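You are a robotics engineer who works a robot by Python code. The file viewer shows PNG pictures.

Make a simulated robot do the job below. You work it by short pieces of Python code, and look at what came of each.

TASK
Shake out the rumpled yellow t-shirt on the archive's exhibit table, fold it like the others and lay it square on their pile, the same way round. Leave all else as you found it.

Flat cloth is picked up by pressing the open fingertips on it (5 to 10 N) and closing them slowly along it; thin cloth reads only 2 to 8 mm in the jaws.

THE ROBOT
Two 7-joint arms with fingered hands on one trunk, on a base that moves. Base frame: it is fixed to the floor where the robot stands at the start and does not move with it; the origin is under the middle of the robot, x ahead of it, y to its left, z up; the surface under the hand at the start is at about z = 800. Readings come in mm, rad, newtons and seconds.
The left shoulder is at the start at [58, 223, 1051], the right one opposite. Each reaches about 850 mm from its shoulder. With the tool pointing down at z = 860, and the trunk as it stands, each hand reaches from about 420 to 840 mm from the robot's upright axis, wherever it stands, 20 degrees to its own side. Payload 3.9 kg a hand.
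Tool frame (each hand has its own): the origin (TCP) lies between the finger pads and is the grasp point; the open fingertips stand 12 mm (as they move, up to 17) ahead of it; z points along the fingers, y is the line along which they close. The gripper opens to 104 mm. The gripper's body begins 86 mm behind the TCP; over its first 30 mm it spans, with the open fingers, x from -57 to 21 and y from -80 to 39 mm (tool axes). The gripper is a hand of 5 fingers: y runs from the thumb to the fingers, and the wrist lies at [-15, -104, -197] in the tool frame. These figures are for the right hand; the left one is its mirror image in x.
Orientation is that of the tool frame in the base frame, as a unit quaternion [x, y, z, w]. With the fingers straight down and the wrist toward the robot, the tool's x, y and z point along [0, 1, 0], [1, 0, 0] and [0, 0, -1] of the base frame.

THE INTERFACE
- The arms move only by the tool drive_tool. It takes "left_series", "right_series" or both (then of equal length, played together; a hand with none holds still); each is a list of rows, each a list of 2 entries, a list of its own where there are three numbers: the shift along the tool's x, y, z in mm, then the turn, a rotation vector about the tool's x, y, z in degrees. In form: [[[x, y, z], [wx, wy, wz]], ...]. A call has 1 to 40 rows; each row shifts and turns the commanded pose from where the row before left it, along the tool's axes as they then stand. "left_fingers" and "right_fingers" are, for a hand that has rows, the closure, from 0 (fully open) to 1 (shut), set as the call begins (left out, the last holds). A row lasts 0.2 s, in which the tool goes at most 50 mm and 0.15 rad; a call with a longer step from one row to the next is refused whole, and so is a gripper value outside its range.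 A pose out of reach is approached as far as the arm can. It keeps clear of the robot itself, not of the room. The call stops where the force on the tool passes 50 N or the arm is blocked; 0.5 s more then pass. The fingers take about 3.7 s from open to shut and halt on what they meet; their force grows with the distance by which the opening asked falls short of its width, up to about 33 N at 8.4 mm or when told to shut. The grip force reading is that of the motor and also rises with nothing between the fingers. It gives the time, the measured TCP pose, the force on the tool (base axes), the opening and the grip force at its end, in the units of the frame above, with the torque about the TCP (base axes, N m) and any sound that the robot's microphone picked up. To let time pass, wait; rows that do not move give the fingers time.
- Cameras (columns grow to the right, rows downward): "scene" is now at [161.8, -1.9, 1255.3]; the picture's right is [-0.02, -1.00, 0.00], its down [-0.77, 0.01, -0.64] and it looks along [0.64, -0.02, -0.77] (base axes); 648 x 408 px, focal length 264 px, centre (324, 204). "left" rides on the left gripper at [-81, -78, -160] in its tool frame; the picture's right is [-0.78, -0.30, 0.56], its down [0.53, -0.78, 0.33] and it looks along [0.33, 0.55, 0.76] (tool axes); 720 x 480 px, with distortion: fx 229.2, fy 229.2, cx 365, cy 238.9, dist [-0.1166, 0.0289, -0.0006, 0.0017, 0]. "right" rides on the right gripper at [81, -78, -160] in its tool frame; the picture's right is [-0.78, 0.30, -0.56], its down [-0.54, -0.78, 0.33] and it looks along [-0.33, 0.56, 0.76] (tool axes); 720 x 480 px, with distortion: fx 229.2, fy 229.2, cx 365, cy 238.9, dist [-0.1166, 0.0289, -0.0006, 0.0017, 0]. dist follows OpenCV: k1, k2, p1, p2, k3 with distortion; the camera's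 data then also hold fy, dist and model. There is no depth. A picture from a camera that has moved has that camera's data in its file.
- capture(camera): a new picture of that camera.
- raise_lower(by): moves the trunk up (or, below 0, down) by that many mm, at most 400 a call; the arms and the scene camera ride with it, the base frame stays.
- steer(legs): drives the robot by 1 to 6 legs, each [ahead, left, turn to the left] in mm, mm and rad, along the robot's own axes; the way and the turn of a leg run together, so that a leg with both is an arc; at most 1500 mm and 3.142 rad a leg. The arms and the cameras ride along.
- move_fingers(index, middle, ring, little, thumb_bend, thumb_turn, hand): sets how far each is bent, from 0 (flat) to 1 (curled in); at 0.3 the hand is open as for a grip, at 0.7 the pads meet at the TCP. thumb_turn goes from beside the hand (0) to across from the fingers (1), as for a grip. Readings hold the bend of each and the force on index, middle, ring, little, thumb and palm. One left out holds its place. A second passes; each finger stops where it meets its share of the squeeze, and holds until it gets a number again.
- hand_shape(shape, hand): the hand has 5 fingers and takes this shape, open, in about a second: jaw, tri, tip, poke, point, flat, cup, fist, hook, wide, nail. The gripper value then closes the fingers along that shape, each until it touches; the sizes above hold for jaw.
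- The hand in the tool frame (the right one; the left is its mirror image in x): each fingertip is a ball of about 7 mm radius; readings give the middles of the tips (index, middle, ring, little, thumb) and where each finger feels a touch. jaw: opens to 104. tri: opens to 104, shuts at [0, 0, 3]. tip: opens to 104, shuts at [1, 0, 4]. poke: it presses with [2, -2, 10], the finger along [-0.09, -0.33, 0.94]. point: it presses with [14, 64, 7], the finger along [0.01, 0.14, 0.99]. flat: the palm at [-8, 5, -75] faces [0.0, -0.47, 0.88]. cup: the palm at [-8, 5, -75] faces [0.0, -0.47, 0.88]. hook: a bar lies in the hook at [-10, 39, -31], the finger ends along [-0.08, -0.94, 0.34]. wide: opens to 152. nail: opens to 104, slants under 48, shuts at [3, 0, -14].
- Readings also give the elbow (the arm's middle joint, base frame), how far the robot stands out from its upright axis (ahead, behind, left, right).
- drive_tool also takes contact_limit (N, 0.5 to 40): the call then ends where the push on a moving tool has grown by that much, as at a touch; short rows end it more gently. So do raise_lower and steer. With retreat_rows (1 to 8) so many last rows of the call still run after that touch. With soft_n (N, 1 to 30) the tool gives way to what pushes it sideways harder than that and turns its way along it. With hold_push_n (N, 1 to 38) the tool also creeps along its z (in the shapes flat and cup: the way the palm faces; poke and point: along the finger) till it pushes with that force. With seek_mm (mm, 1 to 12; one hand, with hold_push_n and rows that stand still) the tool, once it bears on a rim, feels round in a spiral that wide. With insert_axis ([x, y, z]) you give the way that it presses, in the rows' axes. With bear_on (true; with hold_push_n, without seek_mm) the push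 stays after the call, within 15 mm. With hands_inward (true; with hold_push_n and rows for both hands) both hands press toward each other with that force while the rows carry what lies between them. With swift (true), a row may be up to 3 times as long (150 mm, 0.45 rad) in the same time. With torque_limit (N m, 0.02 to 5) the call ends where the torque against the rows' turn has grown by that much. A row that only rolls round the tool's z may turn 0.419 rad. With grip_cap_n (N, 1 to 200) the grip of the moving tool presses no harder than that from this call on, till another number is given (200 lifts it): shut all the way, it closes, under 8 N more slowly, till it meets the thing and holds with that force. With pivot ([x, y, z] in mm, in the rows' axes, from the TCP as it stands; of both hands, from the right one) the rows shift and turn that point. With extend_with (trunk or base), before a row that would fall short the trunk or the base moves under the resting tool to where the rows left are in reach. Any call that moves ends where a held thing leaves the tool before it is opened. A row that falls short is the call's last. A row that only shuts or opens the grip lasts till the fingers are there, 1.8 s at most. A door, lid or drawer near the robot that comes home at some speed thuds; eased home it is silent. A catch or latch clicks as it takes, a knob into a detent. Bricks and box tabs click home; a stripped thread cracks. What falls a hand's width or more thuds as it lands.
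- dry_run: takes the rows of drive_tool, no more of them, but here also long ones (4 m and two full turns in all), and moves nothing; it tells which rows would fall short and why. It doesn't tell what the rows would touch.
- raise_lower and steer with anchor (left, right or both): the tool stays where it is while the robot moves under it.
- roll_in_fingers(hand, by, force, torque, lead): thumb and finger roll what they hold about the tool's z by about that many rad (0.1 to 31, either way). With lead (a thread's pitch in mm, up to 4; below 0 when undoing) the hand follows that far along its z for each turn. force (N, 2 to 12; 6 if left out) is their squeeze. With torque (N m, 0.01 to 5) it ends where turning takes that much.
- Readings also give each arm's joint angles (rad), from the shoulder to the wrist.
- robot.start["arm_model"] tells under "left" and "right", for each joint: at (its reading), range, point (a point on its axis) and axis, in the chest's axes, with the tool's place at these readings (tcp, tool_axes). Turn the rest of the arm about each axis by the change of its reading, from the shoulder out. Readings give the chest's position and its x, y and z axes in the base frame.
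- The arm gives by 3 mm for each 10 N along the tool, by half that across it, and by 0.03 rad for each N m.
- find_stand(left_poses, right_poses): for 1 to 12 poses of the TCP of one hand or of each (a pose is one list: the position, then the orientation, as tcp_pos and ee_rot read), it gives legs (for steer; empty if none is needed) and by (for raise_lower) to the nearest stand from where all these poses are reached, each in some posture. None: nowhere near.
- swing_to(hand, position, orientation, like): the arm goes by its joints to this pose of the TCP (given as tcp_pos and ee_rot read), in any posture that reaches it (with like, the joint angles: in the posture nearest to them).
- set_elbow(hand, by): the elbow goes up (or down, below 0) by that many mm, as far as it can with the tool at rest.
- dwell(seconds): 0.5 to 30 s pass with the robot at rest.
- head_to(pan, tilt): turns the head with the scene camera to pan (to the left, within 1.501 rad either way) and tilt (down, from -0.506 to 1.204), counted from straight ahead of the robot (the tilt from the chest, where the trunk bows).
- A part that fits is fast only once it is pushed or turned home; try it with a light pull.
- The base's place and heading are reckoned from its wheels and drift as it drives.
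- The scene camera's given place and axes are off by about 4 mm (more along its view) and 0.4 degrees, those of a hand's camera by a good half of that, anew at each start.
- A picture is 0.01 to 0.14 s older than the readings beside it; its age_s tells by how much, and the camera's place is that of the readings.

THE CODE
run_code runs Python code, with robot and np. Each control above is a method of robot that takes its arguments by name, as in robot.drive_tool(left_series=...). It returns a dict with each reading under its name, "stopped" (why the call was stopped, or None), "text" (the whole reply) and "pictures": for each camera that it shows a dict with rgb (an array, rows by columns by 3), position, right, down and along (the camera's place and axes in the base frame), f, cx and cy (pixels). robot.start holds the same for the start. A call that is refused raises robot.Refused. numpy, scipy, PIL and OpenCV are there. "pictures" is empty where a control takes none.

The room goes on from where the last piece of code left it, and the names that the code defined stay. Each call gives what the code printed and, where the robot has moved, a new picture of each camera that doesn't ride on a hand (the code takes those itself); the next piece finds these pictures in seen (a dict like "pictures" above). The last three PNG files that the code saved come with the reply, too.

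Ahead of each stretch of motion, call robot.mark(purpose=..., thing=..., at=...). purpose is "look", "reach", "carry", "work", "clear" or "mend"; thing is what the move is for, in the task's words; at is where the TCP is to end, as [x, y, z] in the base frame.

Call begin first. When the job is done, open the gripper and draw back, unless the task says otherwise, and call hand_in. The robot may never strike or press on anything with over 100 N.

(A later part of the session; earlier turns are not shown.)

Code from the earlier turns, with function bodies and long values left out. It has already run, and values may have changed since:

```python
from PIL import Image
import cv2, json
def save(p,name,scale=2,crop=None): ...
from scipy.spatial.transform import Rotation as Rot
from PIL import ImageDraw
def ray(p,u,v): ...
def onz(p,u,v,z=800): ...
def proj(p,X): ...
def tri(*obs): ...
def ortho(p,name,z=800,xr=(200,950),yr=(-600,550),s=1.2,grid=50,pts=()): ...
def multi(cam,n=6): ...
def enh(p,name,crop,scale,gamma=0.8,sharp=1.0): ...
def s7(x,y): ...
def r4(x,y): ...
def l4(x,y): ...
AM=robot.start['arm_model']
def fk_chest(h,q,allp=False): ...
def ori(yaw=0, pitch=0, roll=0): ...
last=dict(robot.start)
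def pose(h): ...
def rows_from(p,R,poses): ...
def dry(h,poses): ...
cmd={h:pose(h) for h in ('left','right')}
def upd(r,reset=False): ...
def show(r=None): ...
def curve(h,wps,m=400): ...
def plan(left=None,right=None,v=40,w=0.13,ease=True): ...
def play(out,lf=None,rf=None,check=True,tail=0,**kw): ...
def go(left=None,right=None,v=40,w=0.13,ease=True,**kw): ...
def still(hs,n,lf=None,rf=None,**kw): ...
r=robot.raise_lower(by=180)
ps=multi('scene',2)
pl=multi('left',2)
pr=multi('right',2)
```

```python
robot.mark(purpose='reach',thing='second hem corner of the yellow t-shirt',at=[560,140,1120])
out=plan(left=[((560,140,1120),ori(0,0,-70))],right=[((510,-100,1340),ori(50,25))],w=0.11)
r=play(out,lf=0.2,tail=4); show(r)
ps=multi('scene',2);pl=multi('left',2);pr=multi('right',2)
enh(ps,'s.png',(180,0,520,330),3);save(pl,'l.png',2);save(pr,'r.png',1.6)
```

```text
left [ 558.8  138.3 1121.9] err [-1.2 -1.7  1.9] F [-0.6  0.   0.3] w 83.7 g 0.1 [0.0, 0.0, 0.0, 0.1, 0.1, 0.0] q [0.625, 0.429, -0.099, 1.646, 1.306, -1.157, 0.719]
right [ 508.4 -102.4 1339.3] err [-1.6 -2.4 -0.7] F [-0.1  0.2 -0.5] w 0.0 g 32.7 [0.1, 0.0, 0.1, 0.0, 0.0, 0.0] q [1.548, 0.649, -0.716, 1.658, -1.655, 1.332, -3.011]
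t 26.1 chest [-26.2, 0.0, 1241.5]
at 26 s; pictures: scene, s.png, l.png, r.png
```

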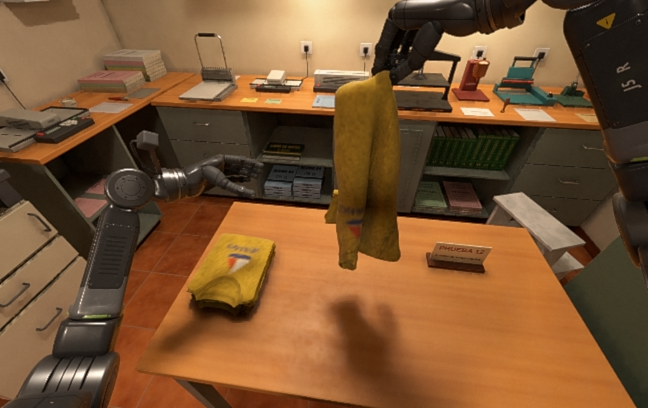

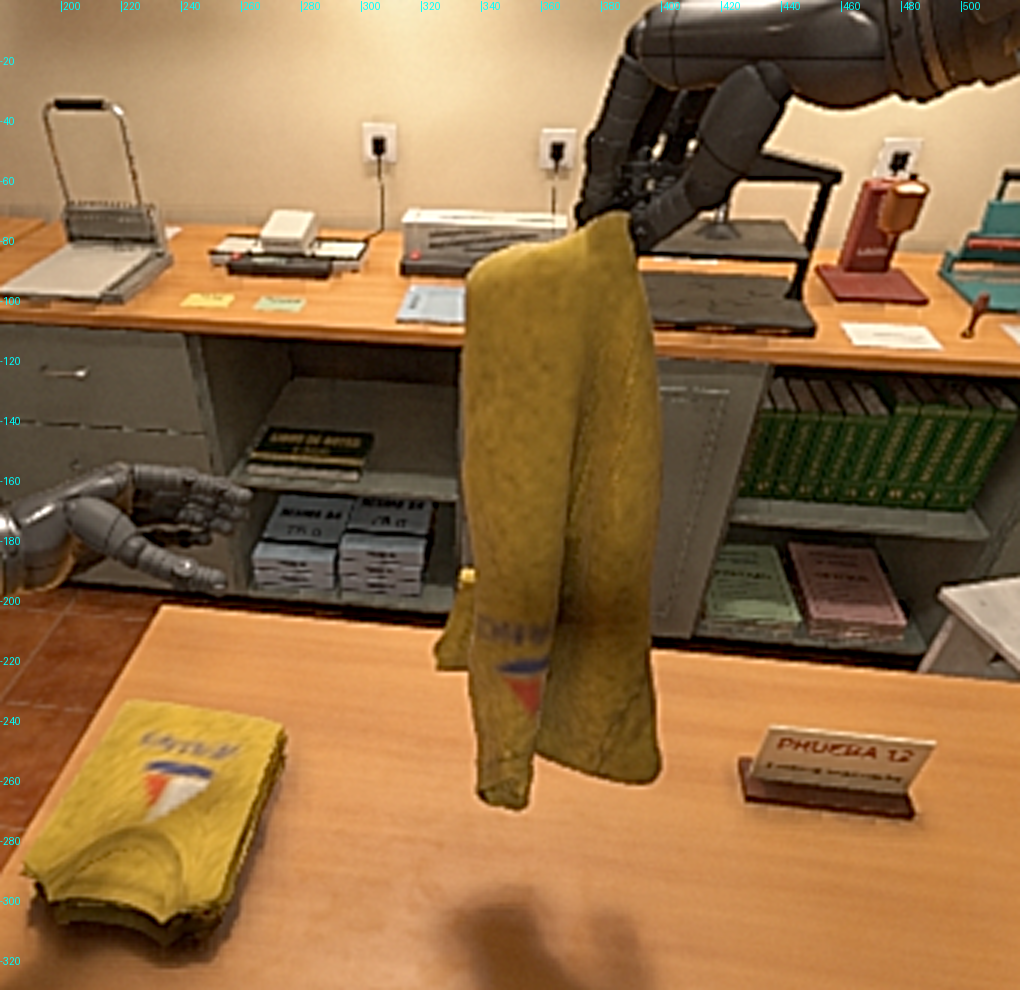

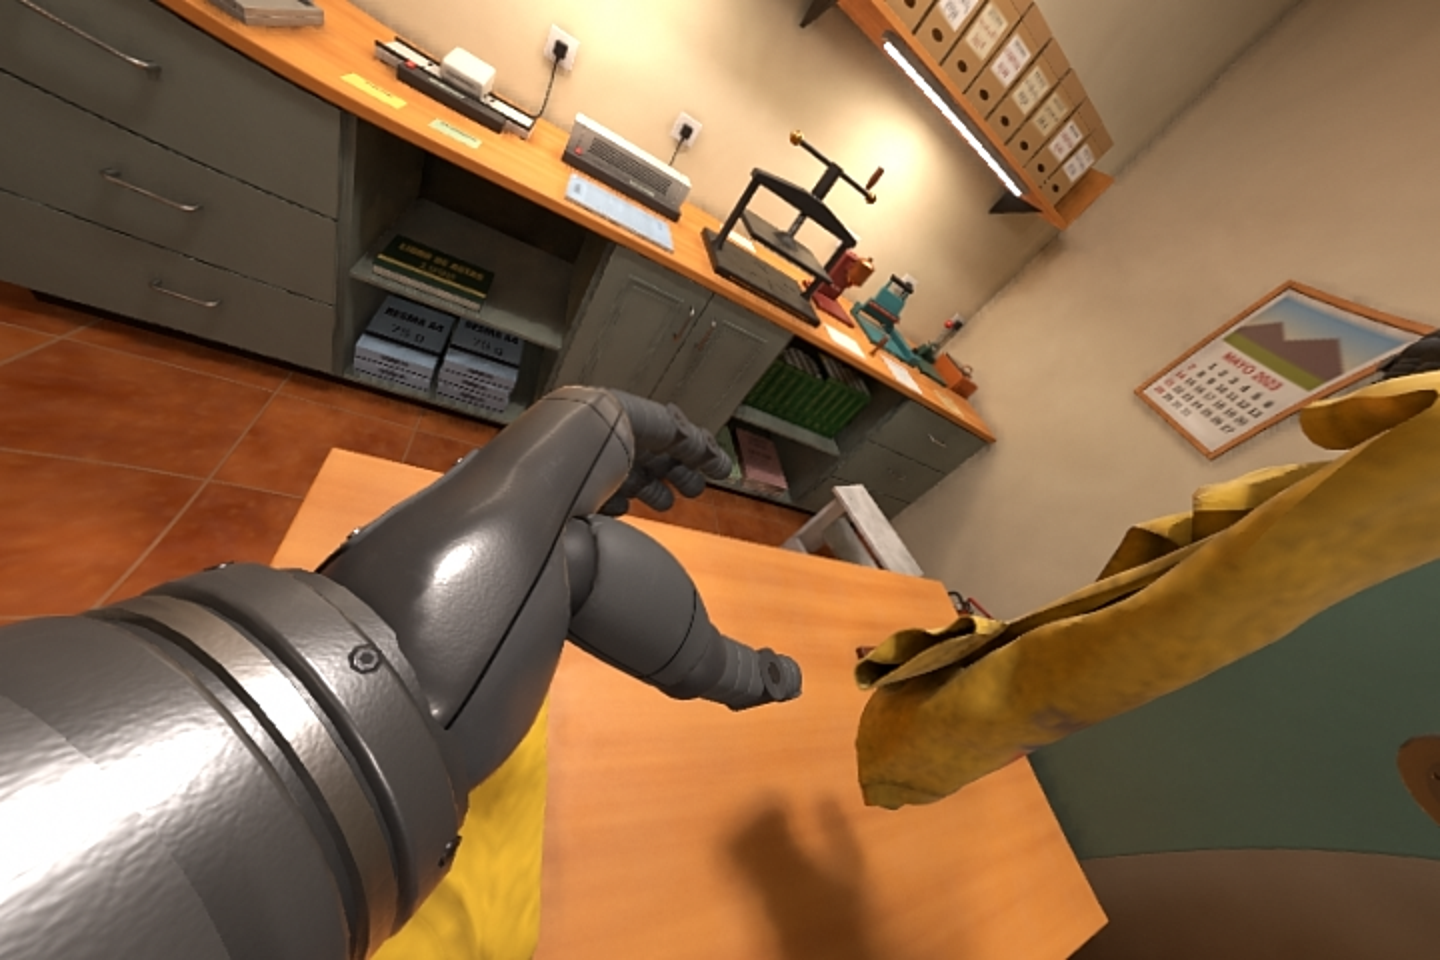

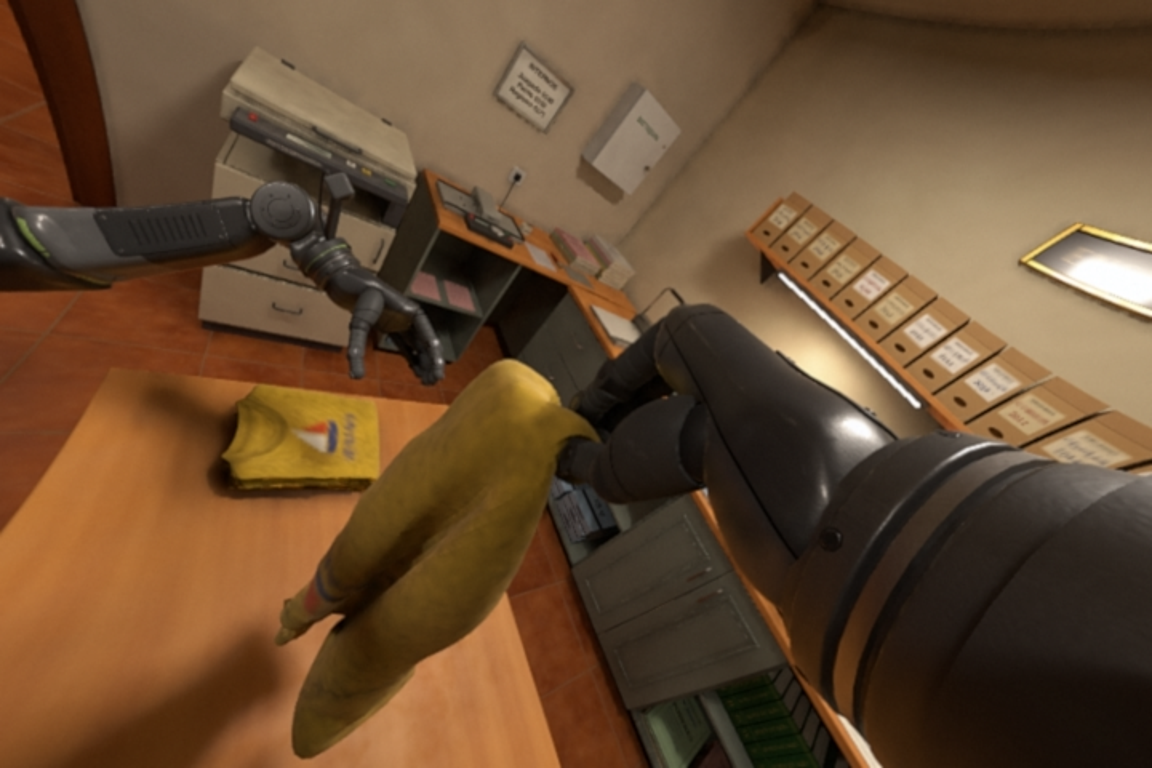

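```python
def view(p,name,at,f=900,W=900,H=1100,up=(0,0,1),gamma=0.8,sharp=0.7,pts=()):
    o=np.array(p['position'],float); a=np.array(at,float)-o; a/=np.linalg.norm(a)
    rt=np.cross(a,up); rt/=np.linalg.norm(rt); dn=np.cross(a,rt)
    u,v=np.meshgrid(np.arange(W)+.5,np.arange(H)+.5)
    X=o+500*(((u-W/2)/f)[...,None]*rt+((v-H/2)/f)[...,None]*dn+a)
    uv=proj(p,X).astype(np.float32)
    im=cv2.remap(np.asarray(p['rgb']).astype(np.float32),uv[...,0]-.5,uv[...,1]-.5,cv2.INTER_CUBIC)
    im=im+sharp*(im-cv2.GaussianBlur(im,(0,0),f/p['f']*1.1))
    im=((np.clip(im,0,255)/255)**gamma*255).astype(np.uint8)
    q=dict(position=o,right=rt,down=dn,along=a,f=f,cx=W/2,cy=H/2,rgb=im)
    I=Image.fromarray(im); d=ImageDraw.Draw(I)
    for x in range(100,W,100): d.text((x,0),'|%d'%x,fill=(0,255,255))
    for y in range(100,H,100): d.text((0,y-5),'-%d'%y,fill=(0,255,255))
    for i,P in enumerate(pts):
        c,rr=proj(q,np.array(P,float)); d.ellipse([c-4,rr-4,c+4,rr+4],outline=(255,0,0)); d.text((c+6,rr-5),str(i),fill=(255,0,0))
    if name: I.save(name)
    return q
pl=multi('left',4);ps=multi('scene',4)
vl=view(pl,'l.png',(500,-70,1120),f=750,W=700,H=1200,pts=[pose('right')[0]])
vs=view(ps,'s.png',(500,-70,1120),f=1100,W=700,H=1200,pts=[pose('right')[0]])
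```

```text
at 26 s; pictures: l.png, s.png
```

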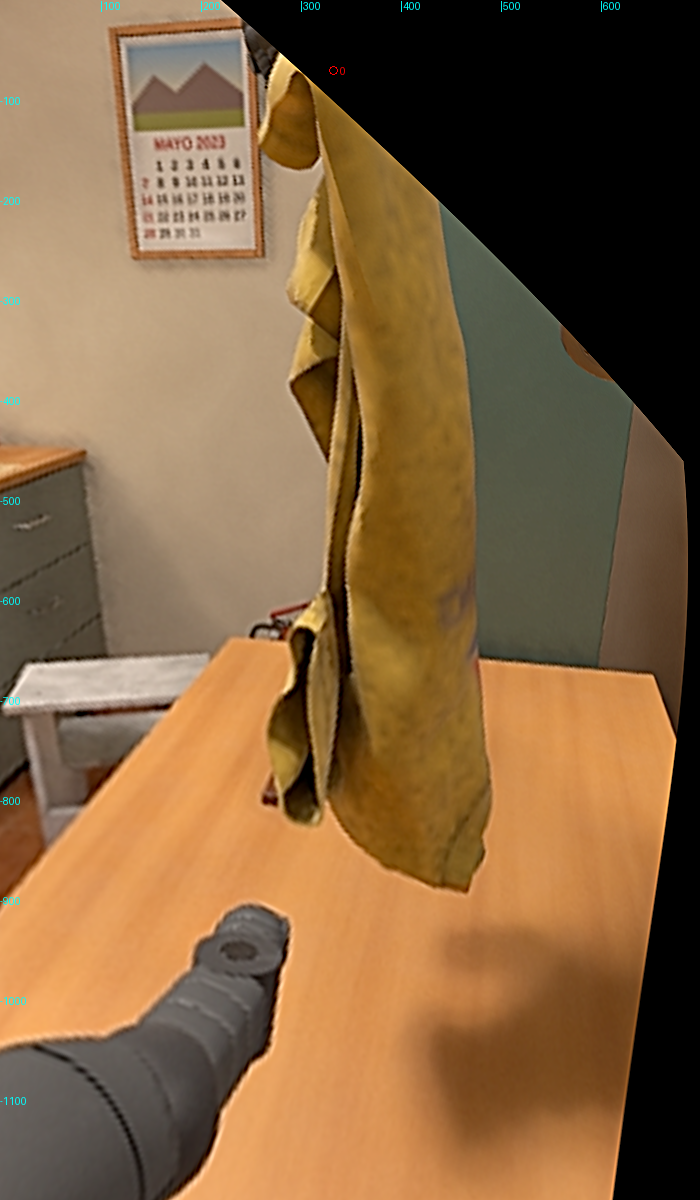

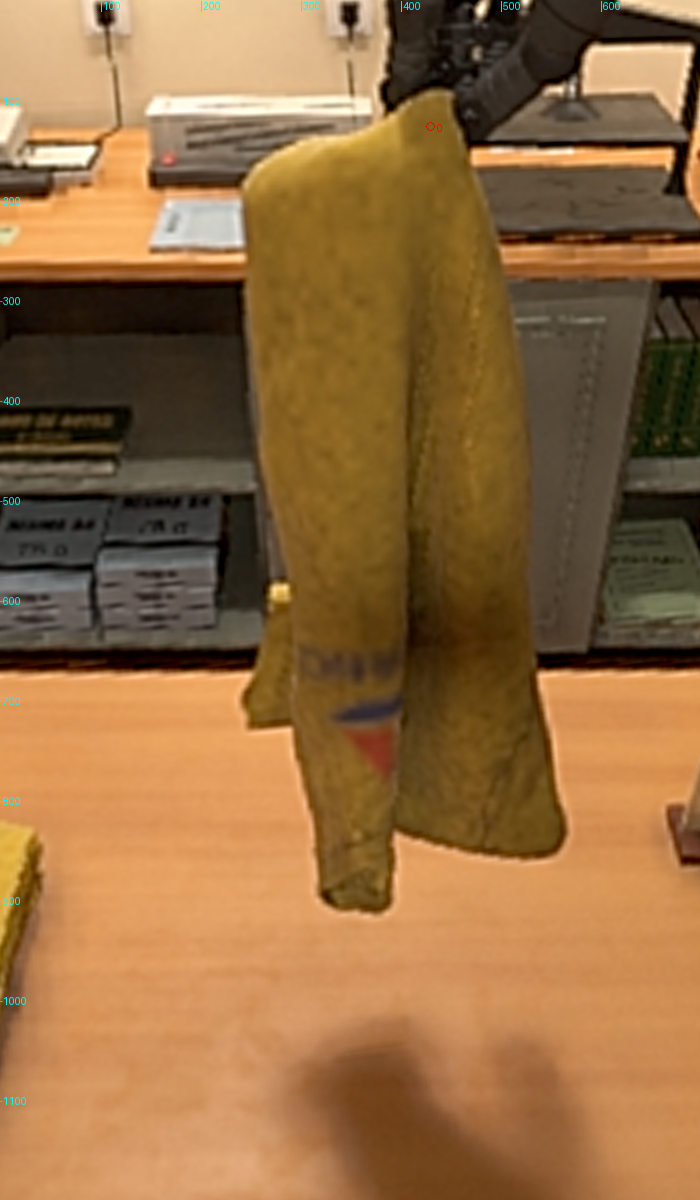

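```python
print('collar bottom',tri((vs,355,910),(vl,465,888)))
print('sleeve bottom',tri((vs,248,727),(vl,305,822)))
print('sleeve top',tri((vs,272,590),(vl,305,625)))
for uv in [(290,290),(290,385),(325,455),(260,140)]:
    o,d=ray(vl,*uv); print(uv,[ (o+d*(y-o[1])/d[1]) for y in (-60,-110,-160)])
for P in [(450,-100,1360),(420,-60,1360),(480,-130,1340)]:
  for o in [(90,60),(90,80),(100,75),(110,80),(120,90),(130,90),(110,100),(130,110)]:
    print(P,o,dry('right',[(P,ori(*o))])[:110])
```

```text
collar bottom (array([436.8, -62.6, 955.5]), [0.3, 0.3])
sleeve bottom (array([ 515.6,  -16.7, 1028.9]), [3.4, 3.4])
sleeve top (array([ 516.3,  -33.4, 1120.9]), [2.1, 2.1])
(290, 290) [array([ 523.3,  -60. , 1256.1]), array([ 529.8, -110. , 1256.7]), array([ 536.2, -160. , 1257.2])]
(290, 385) [array([ 524.4,  -60. , 1219.6]), array([ 531. , -110. , 1214.5]), array([ 537.6, -160. , 1209.4])]
(325, 455) [array([ 510.2,  -60. , 1190.7]), array([ 514.6, -110. , 1181.1]), array([ 519. , -160. , 1171.5])]
(260, 140) [array([ 533. ,  -60. , 1307.7]), array([ 540.9, -110. , 1316.3]), array([ 548.9, -160. , 1324.9])]
(450, -100, 1360) (90, 60) right hand would fall short: row 1 (row 1: joint 7 at its end (1 is at the shoulder); short by 61.0 mm and 0.9
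(450, -100, 1360) (90, 80) right hand would fall short: row 1 (row 1: joint 7 at its end (1 is at the shoulder); short by 61.0 mm and 1.1
(450, -100, 1360) (100, 75) right hand would fall short: row 1 (row 1: joint 7 at its end (1 is at the shoulder); short by 61.0 mm and 1.2
(450, -100, 1360) (110, 80) right hand would fall short: row 1 (row 1: joint 7 at its end (1 is at the shoulder); short by 61.0 mm and 1.4
(450, -100, 1360) (120, 90) right hand would fall short: row 1 (row 1: joint 7 at its end (1 is at the shoulder); short by 61.0 mm and 1.6
(450, -100, 1360) (130, 90) right hand would fall short: row 1 (row 1: joint 7 at its end (1 is at the shoulder); short by 61.0 mm and 1.7
(450, -100, 1360) (110, 100) right hand would fall short: row 1 (row 1: joint 7 at its end (1 is at the shoulder); short by 61.0 mm and 1.6
(450, -100, 1360) (130, 110) right hand would fall short: row 1 (row 1: joint 7 at its end (1 is at the shoulder); short by 61.0 mm and 1.9
(420, -60, 1360) (90, 60) right hand would fall short: row 1 (row 1: joint 7 at its end (1 is at the shoulder); short by 100.0 mm and 0.
(420, -60, 1360) (90, 80) right hand would fall short: row 1 (row 1: joint 7 at its end (1 is at the shoulder); short by 100.0 mm and 1.
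(420, -60, 1360) (100, 75) right hand would fall short: row 1 (row 1: joint 7 at its end (1 is at the shoulder); short by 100.0 mm and 1.
(420, -60, 1360) (110, 80) right hand would fall short: row 1 (row 1: joint 7 at its end (1 is at the shoulder); short by 100.0 mm and 1.
(420, -60, 1360) (120, 90) right hand would fall short: row 1 (row 1: joint 7 at its end (1 is at the shoulder); short by 100.0 mm and 1.
(420, -60, 1360) (130, 90) right hand would fall short: row 1 (row 1: joint 7 at its end (1 is at the shoulder); short by 100.0 mm and 1.
(420, -60, 1360) (110, 100) right hand would fall short: row 1 (row 1: joint 7 at its end (1 is at the shoulder); short by 100.0 mm and 1.
(420, -60, 1360) (130, 110) right hand would fall short: row 1 (row 1: joint 7 at its end (1 is at the shoulder); short by 100.0 mm and 1.
(480, -130, 1340) (90, 60) right hand would fall short: row 1 (row 1: joint 7 at its end (1 is at the shoulder); short by 38.0 mm and 0.9
(480, -130, 1340) (90, 80) right hand would fall short: row 1 (row 1: joint 7 at its end (1 is at the shoulder); short by 38.0 mm and 1.1
(480, -130, 1340) (100, 75) right hand would fall short: row 1 (row 1: joint 7 at its end (1 is at the shoulder); short by 38.0 mm and 1.2
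(480, -130, 1340) (110, 80) right hand would fall short: row 1 (row 1: joint 7 at its end (1 is at the shoulder); short by 38.0 mm and 1.4
(480, -130, 1340) (120, 90) right hand would fall short: row 1 (row 1: joint 7 at its end (1 is at the shoulder); short by 38.0 mm and 1.6
(480, -130, 1340) (130, 90) right hand would fall short: row 1 (row 1: joint 7 at its end (1 is at the shoulder); short by 38.0 mm and 1.7
(480, -130, 1340) (110, 100) right hand would fall short: row 1 (row 1: joint 7 at its end (1 is at the shoulder); short by 38.0 mm and 1.6
(480, -130, 1340) (130, 110) right hand would fall short: row 1 (row 1: joint 7 at its end (1 is at the shoulder); short by 38.0 mm and 1.9
at 26 s; pictures: scene
```

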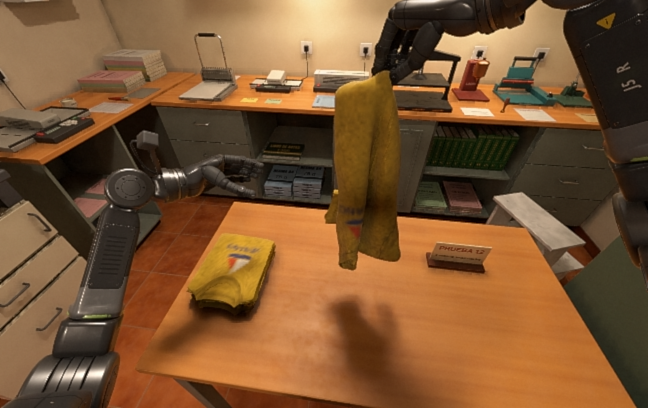

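```python
def ik(h,p,R,q0,chest=None,it=60):
    C=np.array(last['chest axes']).T; c0=np.array(last['chest position'])
    p=C.T@(np.array(p,float)-c0); R=C.T@R; q=np.array(q0,float); rg=np.array(AM[h]['range'])
    for i in range(it):
        pp,RR,P,A=fk_chest(h,q,True)
        e=np.r_[(p-pp)/300,Rot.from_matrix(R@RR.T).as_rotvec()]
        if np.linalg.norm(e)<1e-4: break
        J=np.vstack([np.cross(A,pp-P).T/300,A.T])
        dq=J.T@np.linalg.solve(J@J.T+1e-3*np.eye(6),e); q=np.clip(q+dq*min(1,.3/np.abs(dq).max()),rg[:,0],rg[:,1])
    return q,np.linalg.norm(e)
def dryp(**k):
    out=plan(**k); n=len(next(iter(out.values())))
    st_=max(1,int(np.ceil(n/39)))
    a={h+'_series':rows_from(*cmd[h],out[h][st_-1::st_]+[out[h][-1]]) for h in out}
    t=robot.dry_run(**a)['text']; res=[l[:230] for l in t.split('\n') if 'fingertips' not in l]
    for h in out:
        q=last[h+'_joint angles']
        for p,R in out[h]: q,e=ik(h,p,R,q)
        res.append((h,q.round(2).tolist(),round(e,3)))
    return n,res
for o in [(90,0,-45),(90,0,-60),(100,0,-60),(110,0,-70),(120,0,-80),(130,0,-80),(110,20,-70)]:
    print(o,dryp(right=[((510,-110,1345),ori(55,10,-35)),((510,-120,1350),ori(*o))]))
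```

```text
(90, 0, -45) (10, ['right hand would fall short: row 1, 2, 3, 4, 5, 6, 7, 8, 9, 10 (row 1: joint 7 at its end (1 is at the shoulder); short by 2.0 mm and 0.07 rad; another posture of the arm reaches the last pose; with extend_with the robot looks for', ('right', [1.78, 0.65, -0.93, 1.62, -1.57, 1.36, -3.0], np.float64(0.945))])
(90, 0, -60) (11, ['right hand would fall short: row 1, 2, 3, 4, 5, 6, 7, 8, 9, 10 (row 1: joint 7 at its end (1 is at the shoulder); short by 2.0 mm and 0.07 rad; another posture of the arm reaches the last pose; with extend_with the robot looks for', ('right', [2.07, 0.86, -1.42, 1.86, -1.57, 0.89, -3.0], np.float64(0.896))])
(100, 0, -60) (12, ['right hand would fall short: row 1, 2, 3, 4, 5, 6, 7, 8, 9, 10, 11 (row 1: joint 7 at its end (1 is at the shoulder); short by 2.0 mm and 0.07 rad; another posture of the arm reaches the last pose; with extend_with the robot looks', ('right', [1.65, 0.73, -0.83, 1.75, -1.57, 1.19, -3.0], np.float64(1.194))])
(110, 0, -70) (13, ['right hand would fall short: row 1, 2, 3, 4, 5, 6, 7, 8, 9, 10, 11, 12 (row 1: joint 7 at its end (1 is at the shoulder); short by 2.0 mm and 0.07 rad; another posture of the arm reaches the last pose; with extend_with the robot l', ('right', [1.43, 0.63, -0.51, 1.74, -1.57, 1.25, -3.0], np.float64(1.49))])
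(120, 0, -80) (15, ['right hand would fall short: row 1, 2, 3, 4, 5, 6, 7, 8, 9, 10, 11, 12, 13, 14 (row 1: joint 7 at its end (1 is at the shoulder); short by 2.0 mm and 0.07 rad; another posture of the arm reaches the last pose; with extend_with the', ('right', [1.28, 0.43, -0.19, 1.66, -1.57, 1.4, -3.0], np.float64(1.8))])
(130, 0, -80) (16, ['right hand would fall short: row 1, 2, 3, 4, 5, 6, 7, 8, 9, 10, 11, 12, 13, 14, 15 (row 1: joint 7 at its end (1 is at the shoulder); short by 2.0 mm and 0.07 rad; another posture of the arm reaches the last pose; with extend_with', ('right', [1.34, 0.26, -0.01, 1.45, -1.57, 1.65, -3.0], np.float64(1.975))])
(110, 20, -70) (15, ['right hand would fall short: row 1, 2, 3, 4, 5, 6, 7, 8, 9, 10, 11, 12, 13, 14 (row 1: joint 7 at its end (1 is at the shoulder); short by 2.0 mm and 0.07 rad; another posture of the arm reaches the last pose; with extend_with the', ('right', [1.37, 0.25, -0.03, 1.39, -1.57, 1.69, -3.0], np.float64(1.819))])
at 26 s; pictures: scene
```

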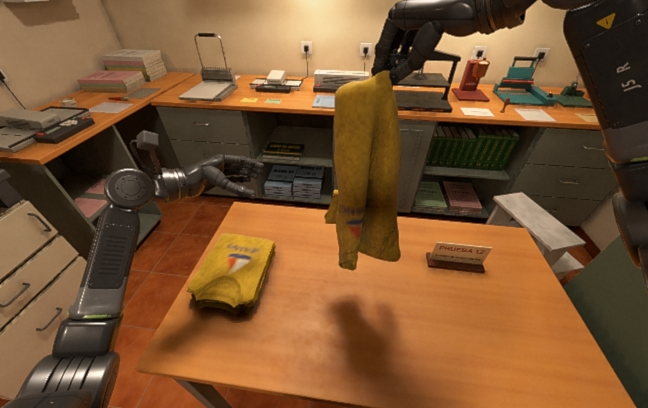

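```python
for P in [(430,0,1350),(400,50,1350),(480,60,1350)]:
  for o in [(50,25,0),(60,25,0),(70,25,0),(70,0,0),(80,0,0),(70,25,20),(80,25,30),(90,0,30)]:
    n,res=dryp(right=[(P,ori(*o))]); print(P,o,res[0][:90],res[-1])
for P in [(560,110,1220),(520,60,1220),(460,0,1220)]:
  for o in [(-30,0,-80),(-50,0,-80),(-70,0,-80),(-50,0,-50)]:
    n,res=dryp(left=[(P,ori(*o))]); print(P,o,res[0][:130],res[-1])
```

```text
(430, 0, 1350) (50, 25, 0) every row is in reach ('right', [1.65, 0.5, -0.8, 1.87, -1.79, 1.37, -2.64], np.float64(0.0))
(430, 0, 1350) (60, 25, 0) right hand would fall short: row 1 (row 1: joint 7 at its end (1 is at the shoulder); shor ('right', [1.61, 0.5, -0.77, 1.8, -1.64, 1.32, -2.87], np.float64(0.0))
(430, 0, 1350) (70, 25, 0) right hand would fall short: row 1, 2, 3, 4 (row 1: joint 7 at its end (1 is at the should ('right', [1.53, 0.41, -0.63, 1.7, -1.56, 1.41, -3.0], np.float64(0.087))
(430, 0, 1350) (70, 0, 0) right hand would fall short: row 1, 2, 3, 4, 5, 6 (row 1: joint 7 at its end (1 is at the  ('right', [1.75, 0.21, -0.73, 1.36, -1.57, 1.81, -3.0], np.float64(0.13))
(430, 0, 1350) (80, 0, 0) right hand would fall short: row 1, 2, 3, 4, 5, 6, 7 (row 1: joint 7 at its end (1 is at t ('right', [1.72, 0.14, -0.64, 1.27, -1.57, 1.89, -3.0], np.float64(0.311))
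(430, 0, 1350) (70, 25, 20) right hand would fall short: row 1 (row 1: joint 7 at its end (1 is at the shoulder); shor ('right', [1.52, 0.44, -0.68, 1.57, -1.35, 1.36, -2.97], np.float64(0.0))
(430, 0, 1350) (80, 25, 30) right hand would fall short: row 1, 2, 3, 4, 5, 6, 7 (row 1: joint 7 at its end (1 is at t ('right', [1.4, 0.13, -0.29, 1.36, -1.48, 1.73, -3.0], np.float64(0.015))
(430, 0, 1350) (90, 0, 30) right hand would fall short: row 1, 2, 3, 4, 5, 6, 7, 8, 9 (row 1: joint 7 at its end (1 i ('right', [1.79, -0.04, -0.57, 0.6, -1.36, 2.01, -3.0], np.float64(0.48))
(400, 50, 1350) (50, 25, 0) every row is in reach ('right', [1.71, 0.38, -0.86, 1.91, -1.87, 1.39, -2.48], np.float64(0.0))
(400, 50, 1350) (60, 25, 0) right hand would fall short: row 1 (row 1: joint 7 at its end (1 is at the shoulder); shor ('right', [1.66, 0.4, -0.82, 1.85, -1.72, 1.31, -2.7], np.float64(0.0))
(400, 50, 1350) (70, 25, 0) right hand would fall short: row 1 (row 1: joint 7 at its end (1 is at the shoulder); shor ('right', [1.63, 0.39, -0.79, 1.77, -1.56, 1.28, -2.93], np.float64(0.0))
(400, 50, 1350) (70, 0, 0) right hand would fall short: row 1 (row 1: joint 7 at its end (1 is at the shoulder); shor ('right', [1.85, 0.18, -0.9, 1.41, -1.47, 1.67, -3.0], np.float64(0.009))
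(400, 50, 1350) (80, 0, 0) right hand would fall short: row 1, 2, 3, 4, 5, 6, 7 (row 1: joint 7 at its end (1 is at t ('right', [1.74, 0.06, -0.68, 1.33, -1.57, 1.84, -3.0], np.float64(0.186))
(400, 50, 1350) (70, 25, 20) right hand would fall short: row 1 (row 1: joint 7 at its end (1 is at the shoulder); shor ('right', [1.55, 0.37, -0.73, 1.66, -1.42, 1.29, -2.82], np.float64(0.0))
(400, 50, 1350) (80, 25, 30) right hand would fall short: row 1 (row 1: joint 7 at its end (1 is at the shoulder); shor ('right', [1.5, 0.29, -0.67, 1.47, -1.24, 1.39, -2.96], np.float64(0.0))
(400, 50, 1350) (90, 0, 30) right hand would fall short: row 1, 2, 3, 4, 5, 6, 7, 8, 9 (row 1: joint 7 at its end (1 i ('right', [1.72, -0.12, -0.5, 0.8, -1.41, 2.01, -3.0], np.float64(0.283))
(480, 60, 1350) (50, 25, 0) right hand would fall short: row 1 (row 1: joint 7 at its end (1 is at the shoulder); shor ('right', [1.68, 0.31, -0.89, 1.64, -1.89, 1.3, -2.71], np.float64(0.0))
(480, 60, 1350) (60, 25, 0) right hand would fall short: row 1 (row 1: joint 7 at its end (1 is at the shoulder); shor ('right', [1.66, 0.32, -0.86, 1.56, -1.71, 1.24, -2.94], np.float64(0.0))
(480, 60, 1350) (70, 25, 0) right hand would fall short: row 1, 2, 3, 4, 5 (row 1: joint 7 at its end (1 is at the sho ('right', [1.63, 0.28, -0.8, 1.44, -1.57, 1.28, -3.0], np.float64(0.189))
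(480, 60, 1350) (70, 0, 0) right hand would fall short: row 1, 2, 3, 4, 5, 6 (row 1: joint 7 at its end (1 is at the  ('right', [1.86, 0.05, -0.89, 1.0, -1.57, 1.67, -3.0], np.float64(0.3))
(480, 60, 1350) (80, 0, 0) right hand would fall short: row 1, 2, 3, 4, 5, 6, 7 (row 1: joint 7 at its end (1 is at t ('right', [1.86, -0.02, -0.8, 0.86, -1.57, 1.74, -3.0], np.float64(0.52))
(480, 60, 1350) (70, 25, 20) right hand would fall short: row 1, 3, 4, 5 (row 1: joint 7 at its end (1 is at the should ('right', [1.53, 0.17, -0.6, 1.3, -1.55, 1.42, -3.0], np.float64(0.071))
(480, 60, 1350) (80, 25, 30) right hand would fall short: row 1, 2, 3, 4, 5, 6, 7 (row 1: joint 7 at its end (1 is at t ('right', [1.51, -0.0, -0.35, 1.02, -1.57, 1.66, -3.0], np.float64(0.201))
(480, 60, 1350) (90, 0, 30) right hand would fall short: row 1, 2, 3, 4, 5, 6, 7, 8, 9 (row 1: joint 7 at its end (1 i ('right', [1.89, -0.19, -0.51, 0.33, -1.56, 2.01, -2.98], np.float64(0.79))
(560, 110, 1220) (-30, 0, -80) every row is in reach ('left', [1.07, 0.3, -0.15, 1.04, 1.72, -1.55, 0.42], np.float64(0.0))
(560, 110, 1220) (-50, 0, -80) every row is in reach ('left', [1.41, 0.19, -0.24, 0.34, 1.75, -1.9, 0.03], np.float64(0.027))
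(560, 110, 1220) (-70, 0, -80) left hand would fall short: row 7, 8, 9, 10 (row 7: the arm is stretched; short by 4.0 mm and 0.052 rad; no clear posture reaches  ('left', [1.57, 0.12, -0.35, 0.03, 1.77, -2.01, -0.18], np.float64(0.25))
(560, 110, 1220) (-50, 0, -50) every row is in reach ('left', [1.48, 0.23, -0.41, 0.57, 1.57, -1.84, -0.14], np.float64(0.0))
(520, 60, 1220) (-30, 0, -80) every row is in reach ('left', [0.94, 0.27, -0.17, 1.33, 1.68, -1.46, 0.58], np.float64(0.0))
(520, 60, 1220) (-50, 0, -80) every row is in reach ('left', [1.19, 0.18, -0.24, 0.82, 1.82, -1.78, 0.28], np.float64(0.0))
(520, 60, 1220) (-70, 0, -80) left hand would fall short: row 9, 10 (row 9: joint 6 at its end (1 is at the shoulder); short by 12.0 mm and 0.105 rad; no clear  ('left', [1.56, 0.03, -0.44, 0.05, 1.86, -2.01, -0.16], np.float64(0.116))
(520, 60, 1220) (-50, 0, -50) every row is in reach ('left', [1.3, 0.24, -0.4, 1.0, 1.61, -1.77, 0.14], np.float64(0.0))
(460, 0, 1220) (-30, 0, -80) every row is in reach ('left', [0.81, 0.22, -0.23, 1.65, 1.59, -1.35, 0.78], np.float64(0.0))
(460, 0, 1220) (-50, 0, -80) every row is in reach ('left', [0.99, 0.14, -0.27, 1.26, 1.81, -1.62, 0.51], np.float64(0.0))
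(460, 0, 1220) (-70, 0, -80) every row is in reach ('left', [1.23, 0.02, -0.33, 0.75, 1.9, -1.94, 0.24], np.float64(0.0))
(460, 0, 1220) (-50, 0, -50) every row is in reach ('left', [1.17, 0.21, -0.43, 1.36, 1.6, -1.68, 0.4], np.float64(0.0))
at 26 s; pictures: scene
```

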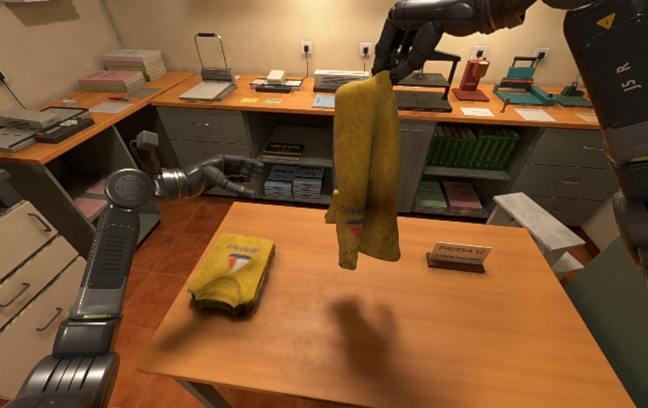

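```python
robot.mark(purpose='reach',thing='second hem corner of the yellow t-shirt',at=[535,110,1200])
out=plan(left=[((560,135,1150),ori(-18,0,-74)),((535,110,1200),ori(-48,0,-80))],right=[((465,-55,1345),ori(49,25)),((400,30,1350),ori(66,27,5))],v=25,w=0.09)
r=play(out,tail=4); show(r)
ps=multi('scene',3);pl=multi('left',4);pr=multi('right',2)
P=pose('right')[0]
vl=view(pl,'l.png',P+[0,10,-170],f=750,W=800,H=1200,pts=[P])
vs=view(ps,'s.png',P+[0,10,-170],f=800,W=700,H=1200,pts=[P])
```

```text
left [ 533.7  109.1 1202.4] err [-1.3 -0.9  2.4] F [-0.3  0.2  0.2] w 83.8 g 0.0 [0.1, 0.0, 0.0, 0.0, 0.0, 0.0] q [1.206, 0.237, -0.197, 0.719, 1.796, -1.843, 0.194]
right [ 399.8   29.4 1350.6] err [-0.2 -0.6  0.6] F [ 0.   0.  -0.4] w 0.0 g 33.0 [0.1, 0.1, 0.1, 0.0, 0.1, 0.0] q [1.634, 0.499, -0.819, 1.826, -1.518, 1.206, -2.831]
t 29.0 chest [-25.5, 0.2, 1241.4]
at 31 s; pictures: scene, l.png, s.png
```

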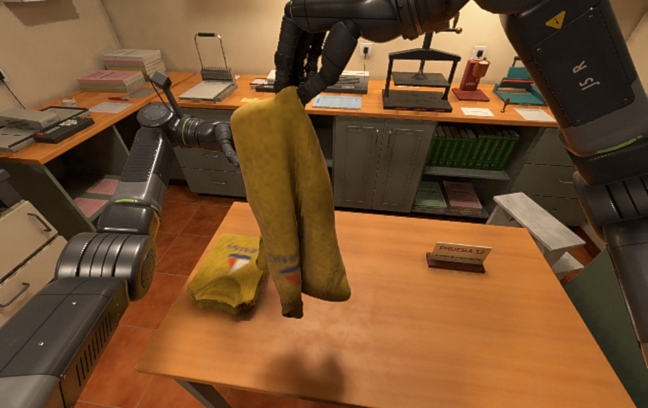

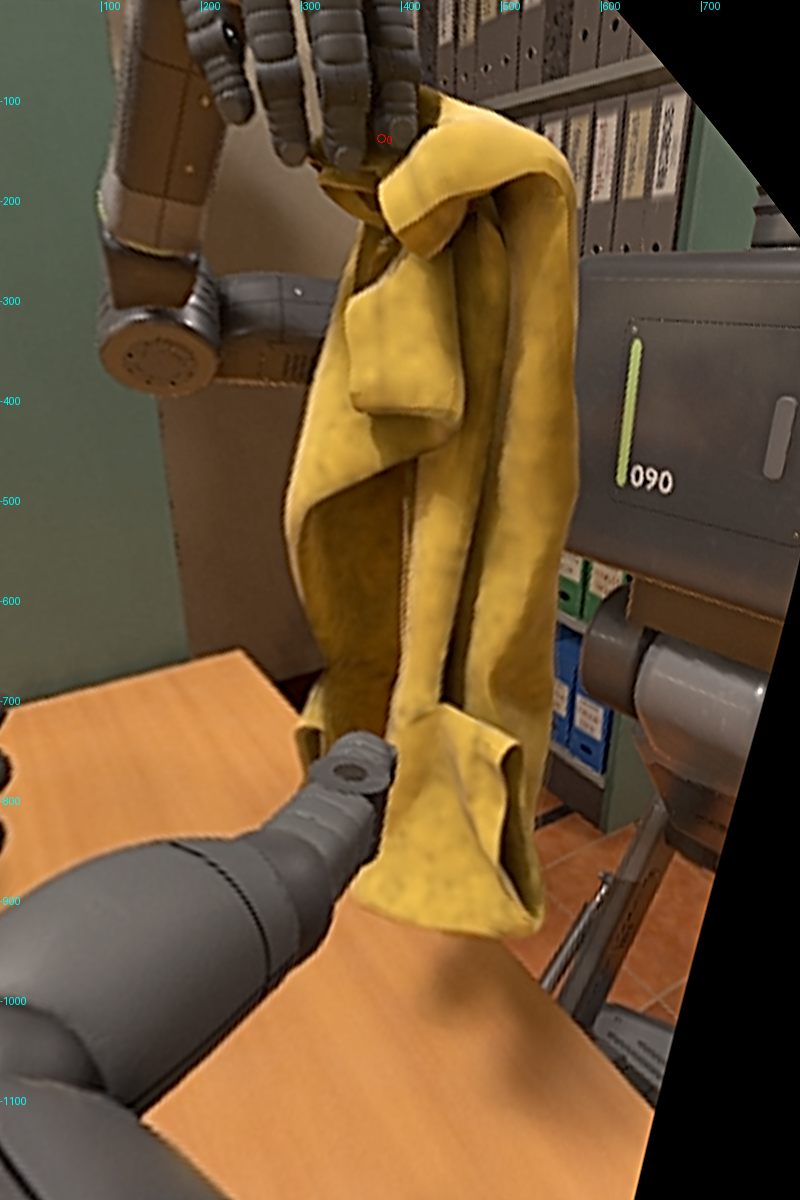

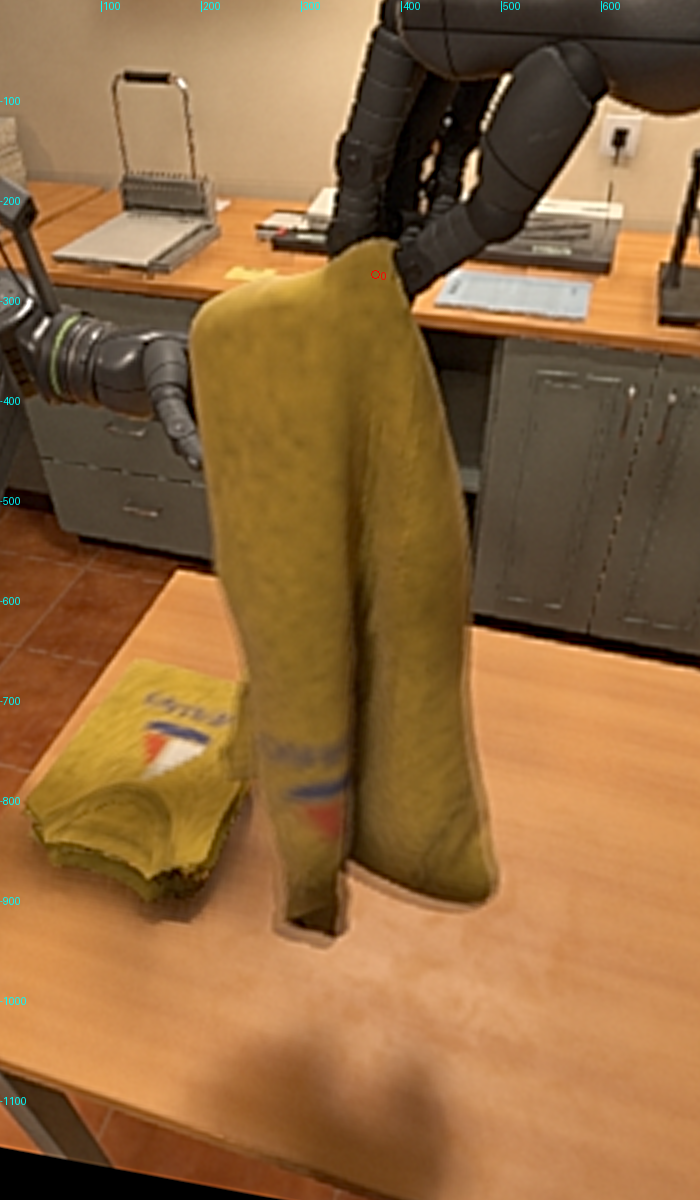

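```python
pl=multi('left',5)
vl=view(pl,'l.png',P+[10,15,-90],f=1500,W=900,H=1200,pts=[P],gamma=0.7)
pr=multi('right',3)
enh(pr,'r.png',(150,180,450,480),3.5,gamma=0.6)
print(pl['position'])
```

```text
[ 588.9  262.2 1310.1]
at 31 s; pictures: l.png, r.png
```

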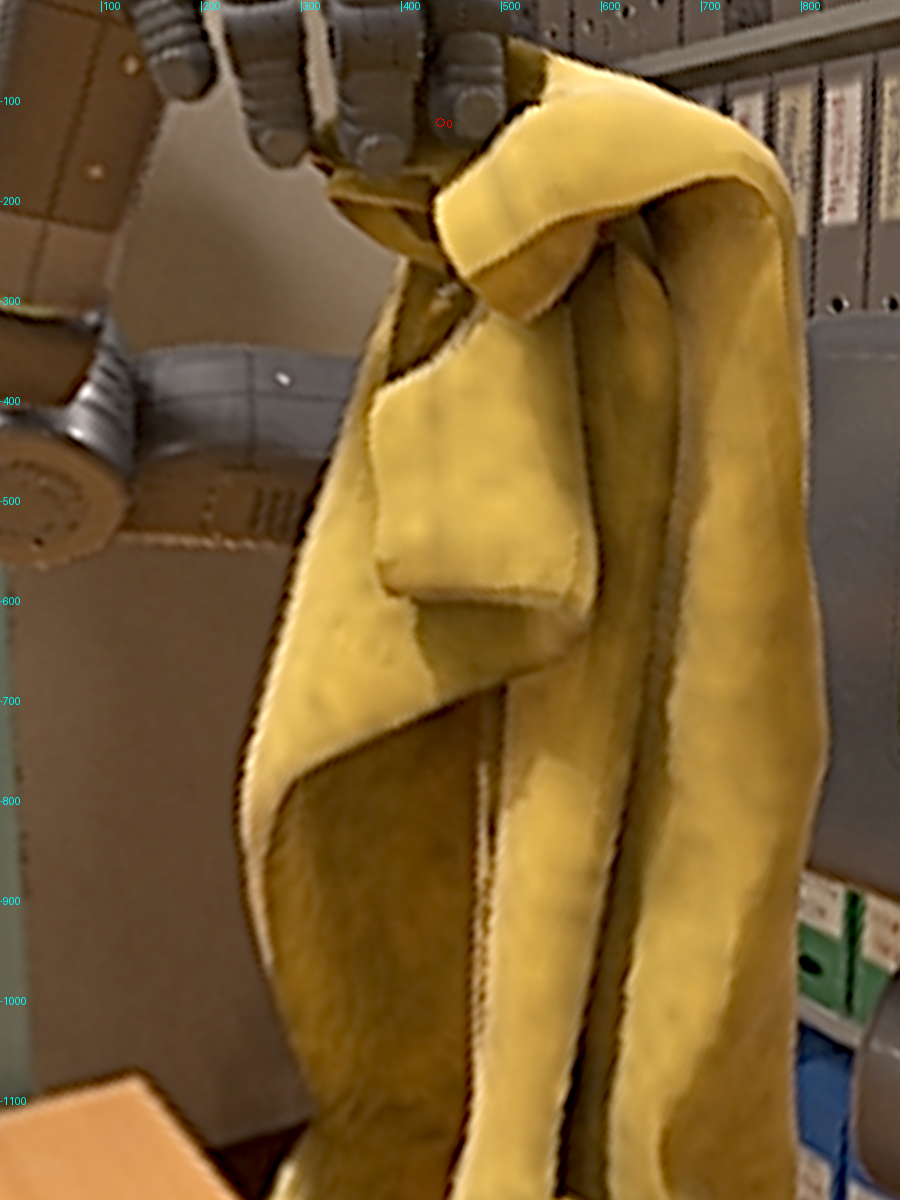

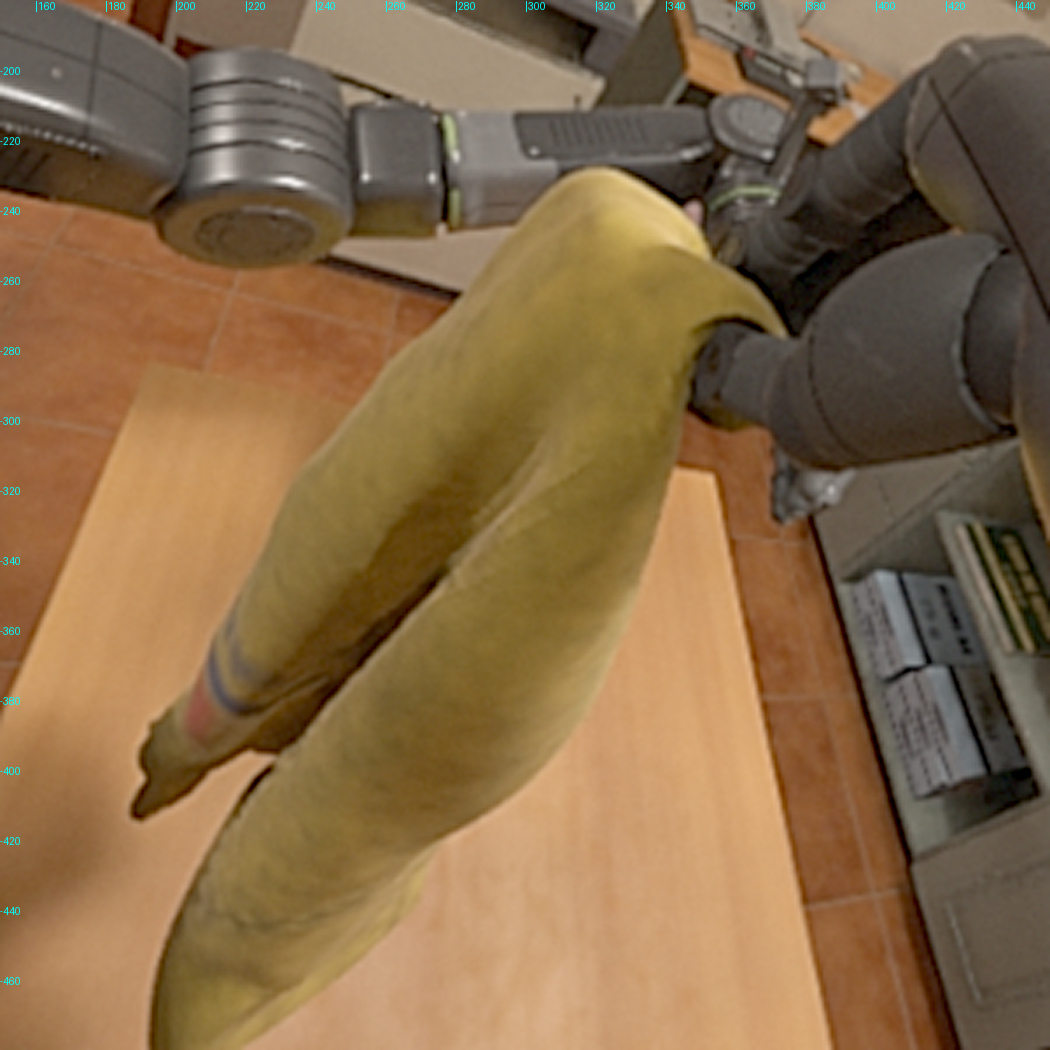

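```python
vl2=vl; pl2=pl
# earlier left view, carried along with the right hand
pL=np.array([558.8,138.3,1121.9]);RL=ori(0,0,-70)
def camfrom(h,p,R):
    s=-1 if h=='left' else 1
    return p+R@np.array([81*s,-78,-160.])
o=camfrom('left',pL,RL); a=np.array([500,-70,1120.])-o; a/=np.linalg.norm(a); rt=np.cross(a,[0,0,1]);rt/=np.linalg.norm(rt);dn=np.cross(a,rt)
Rz=Rot.from_euler('z',16,degrees=True).as_matrix(); pold=np.array([508.4,-102.4,1339.3]); pnew=pose('right')[0]
old=dict(position=pnew+Rz@(o-pold),right=Rz@rt,down=Rz@dn,along=Rz@a,f=750,cx=350,cy=600)
for n,A,B in [('corner',(290,295),(385,590)),('corner b',(308,315),(385,590)),('flap top',(312,205),(375,390)),('bulge',(290,385),(250,800)),('upper lobe',(260,140),(465,280)),('upper lobe2',(305,168),(525,320)),('seam end',(335,275),(590,610))]:
    print(n,tri((old,*A),(vl2,*B)))
for uv in [(385,590),(375,390),(590,610),(450,520)]:
    o,d=ray(vl2,*uv); print(uv,[o+d*t for t in (260,280,300,320)])
```

```text
corner (array([ 419.3,   36.7, 1264.3]), [1.7, 1.7])
corner b (array([ 413.4,   28.4, 1259.1]), [1.7, 1.7])
flap top (array([ 412.4,   24.9, 1301.4]), [1.5, 1.5])
bulge (array([ 433.3,    9.3, 1220.6]), [3.4, 3.4])
upper lobe (array([ 419.5,   60.7, 1321. ]), [1.4, 1.4])
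upper lobe2 (array([ 402.2,   56.6, 1312.8]), [0.3, 0.3])
seam end (array([ 389.3,   62.7, 1266.2]), [7.3, 7.3])
(385, 590) [array([ 434.9,   57.2, 1266.9]), array([ 423.1,   41.4, 1263.6]), array([ 411.2,   25.7, 1260.2]), array([ 399.4,    9.9, 1256.9])]
(375, 390) [array([ 434. ,   53.6, 1301.1]), array([ 422.1,   37.5, 1300.4]), array([ 410.2,   21.5, 1299.7]), array([ 398.2,    5.4, 1299. ])]
(590, 610) [array([ 408.5,   80.8, 1263.6]), array([ 394.6,   66.9, 1260.1]), array([ 380.7,   52.9, 1256.5]), array([ 366.8,   39. , 1252.9])]
(450, 520) [array([ 425. ,   62.8, 1278.8]), array([ 412.3,   47.5, 1276.4]), array([ 399.7,   32.2, 1274. ]), array([ 387.1,   16.8, 1271.6])]
at 31 s; pictures: none, as the robot has not moved
```

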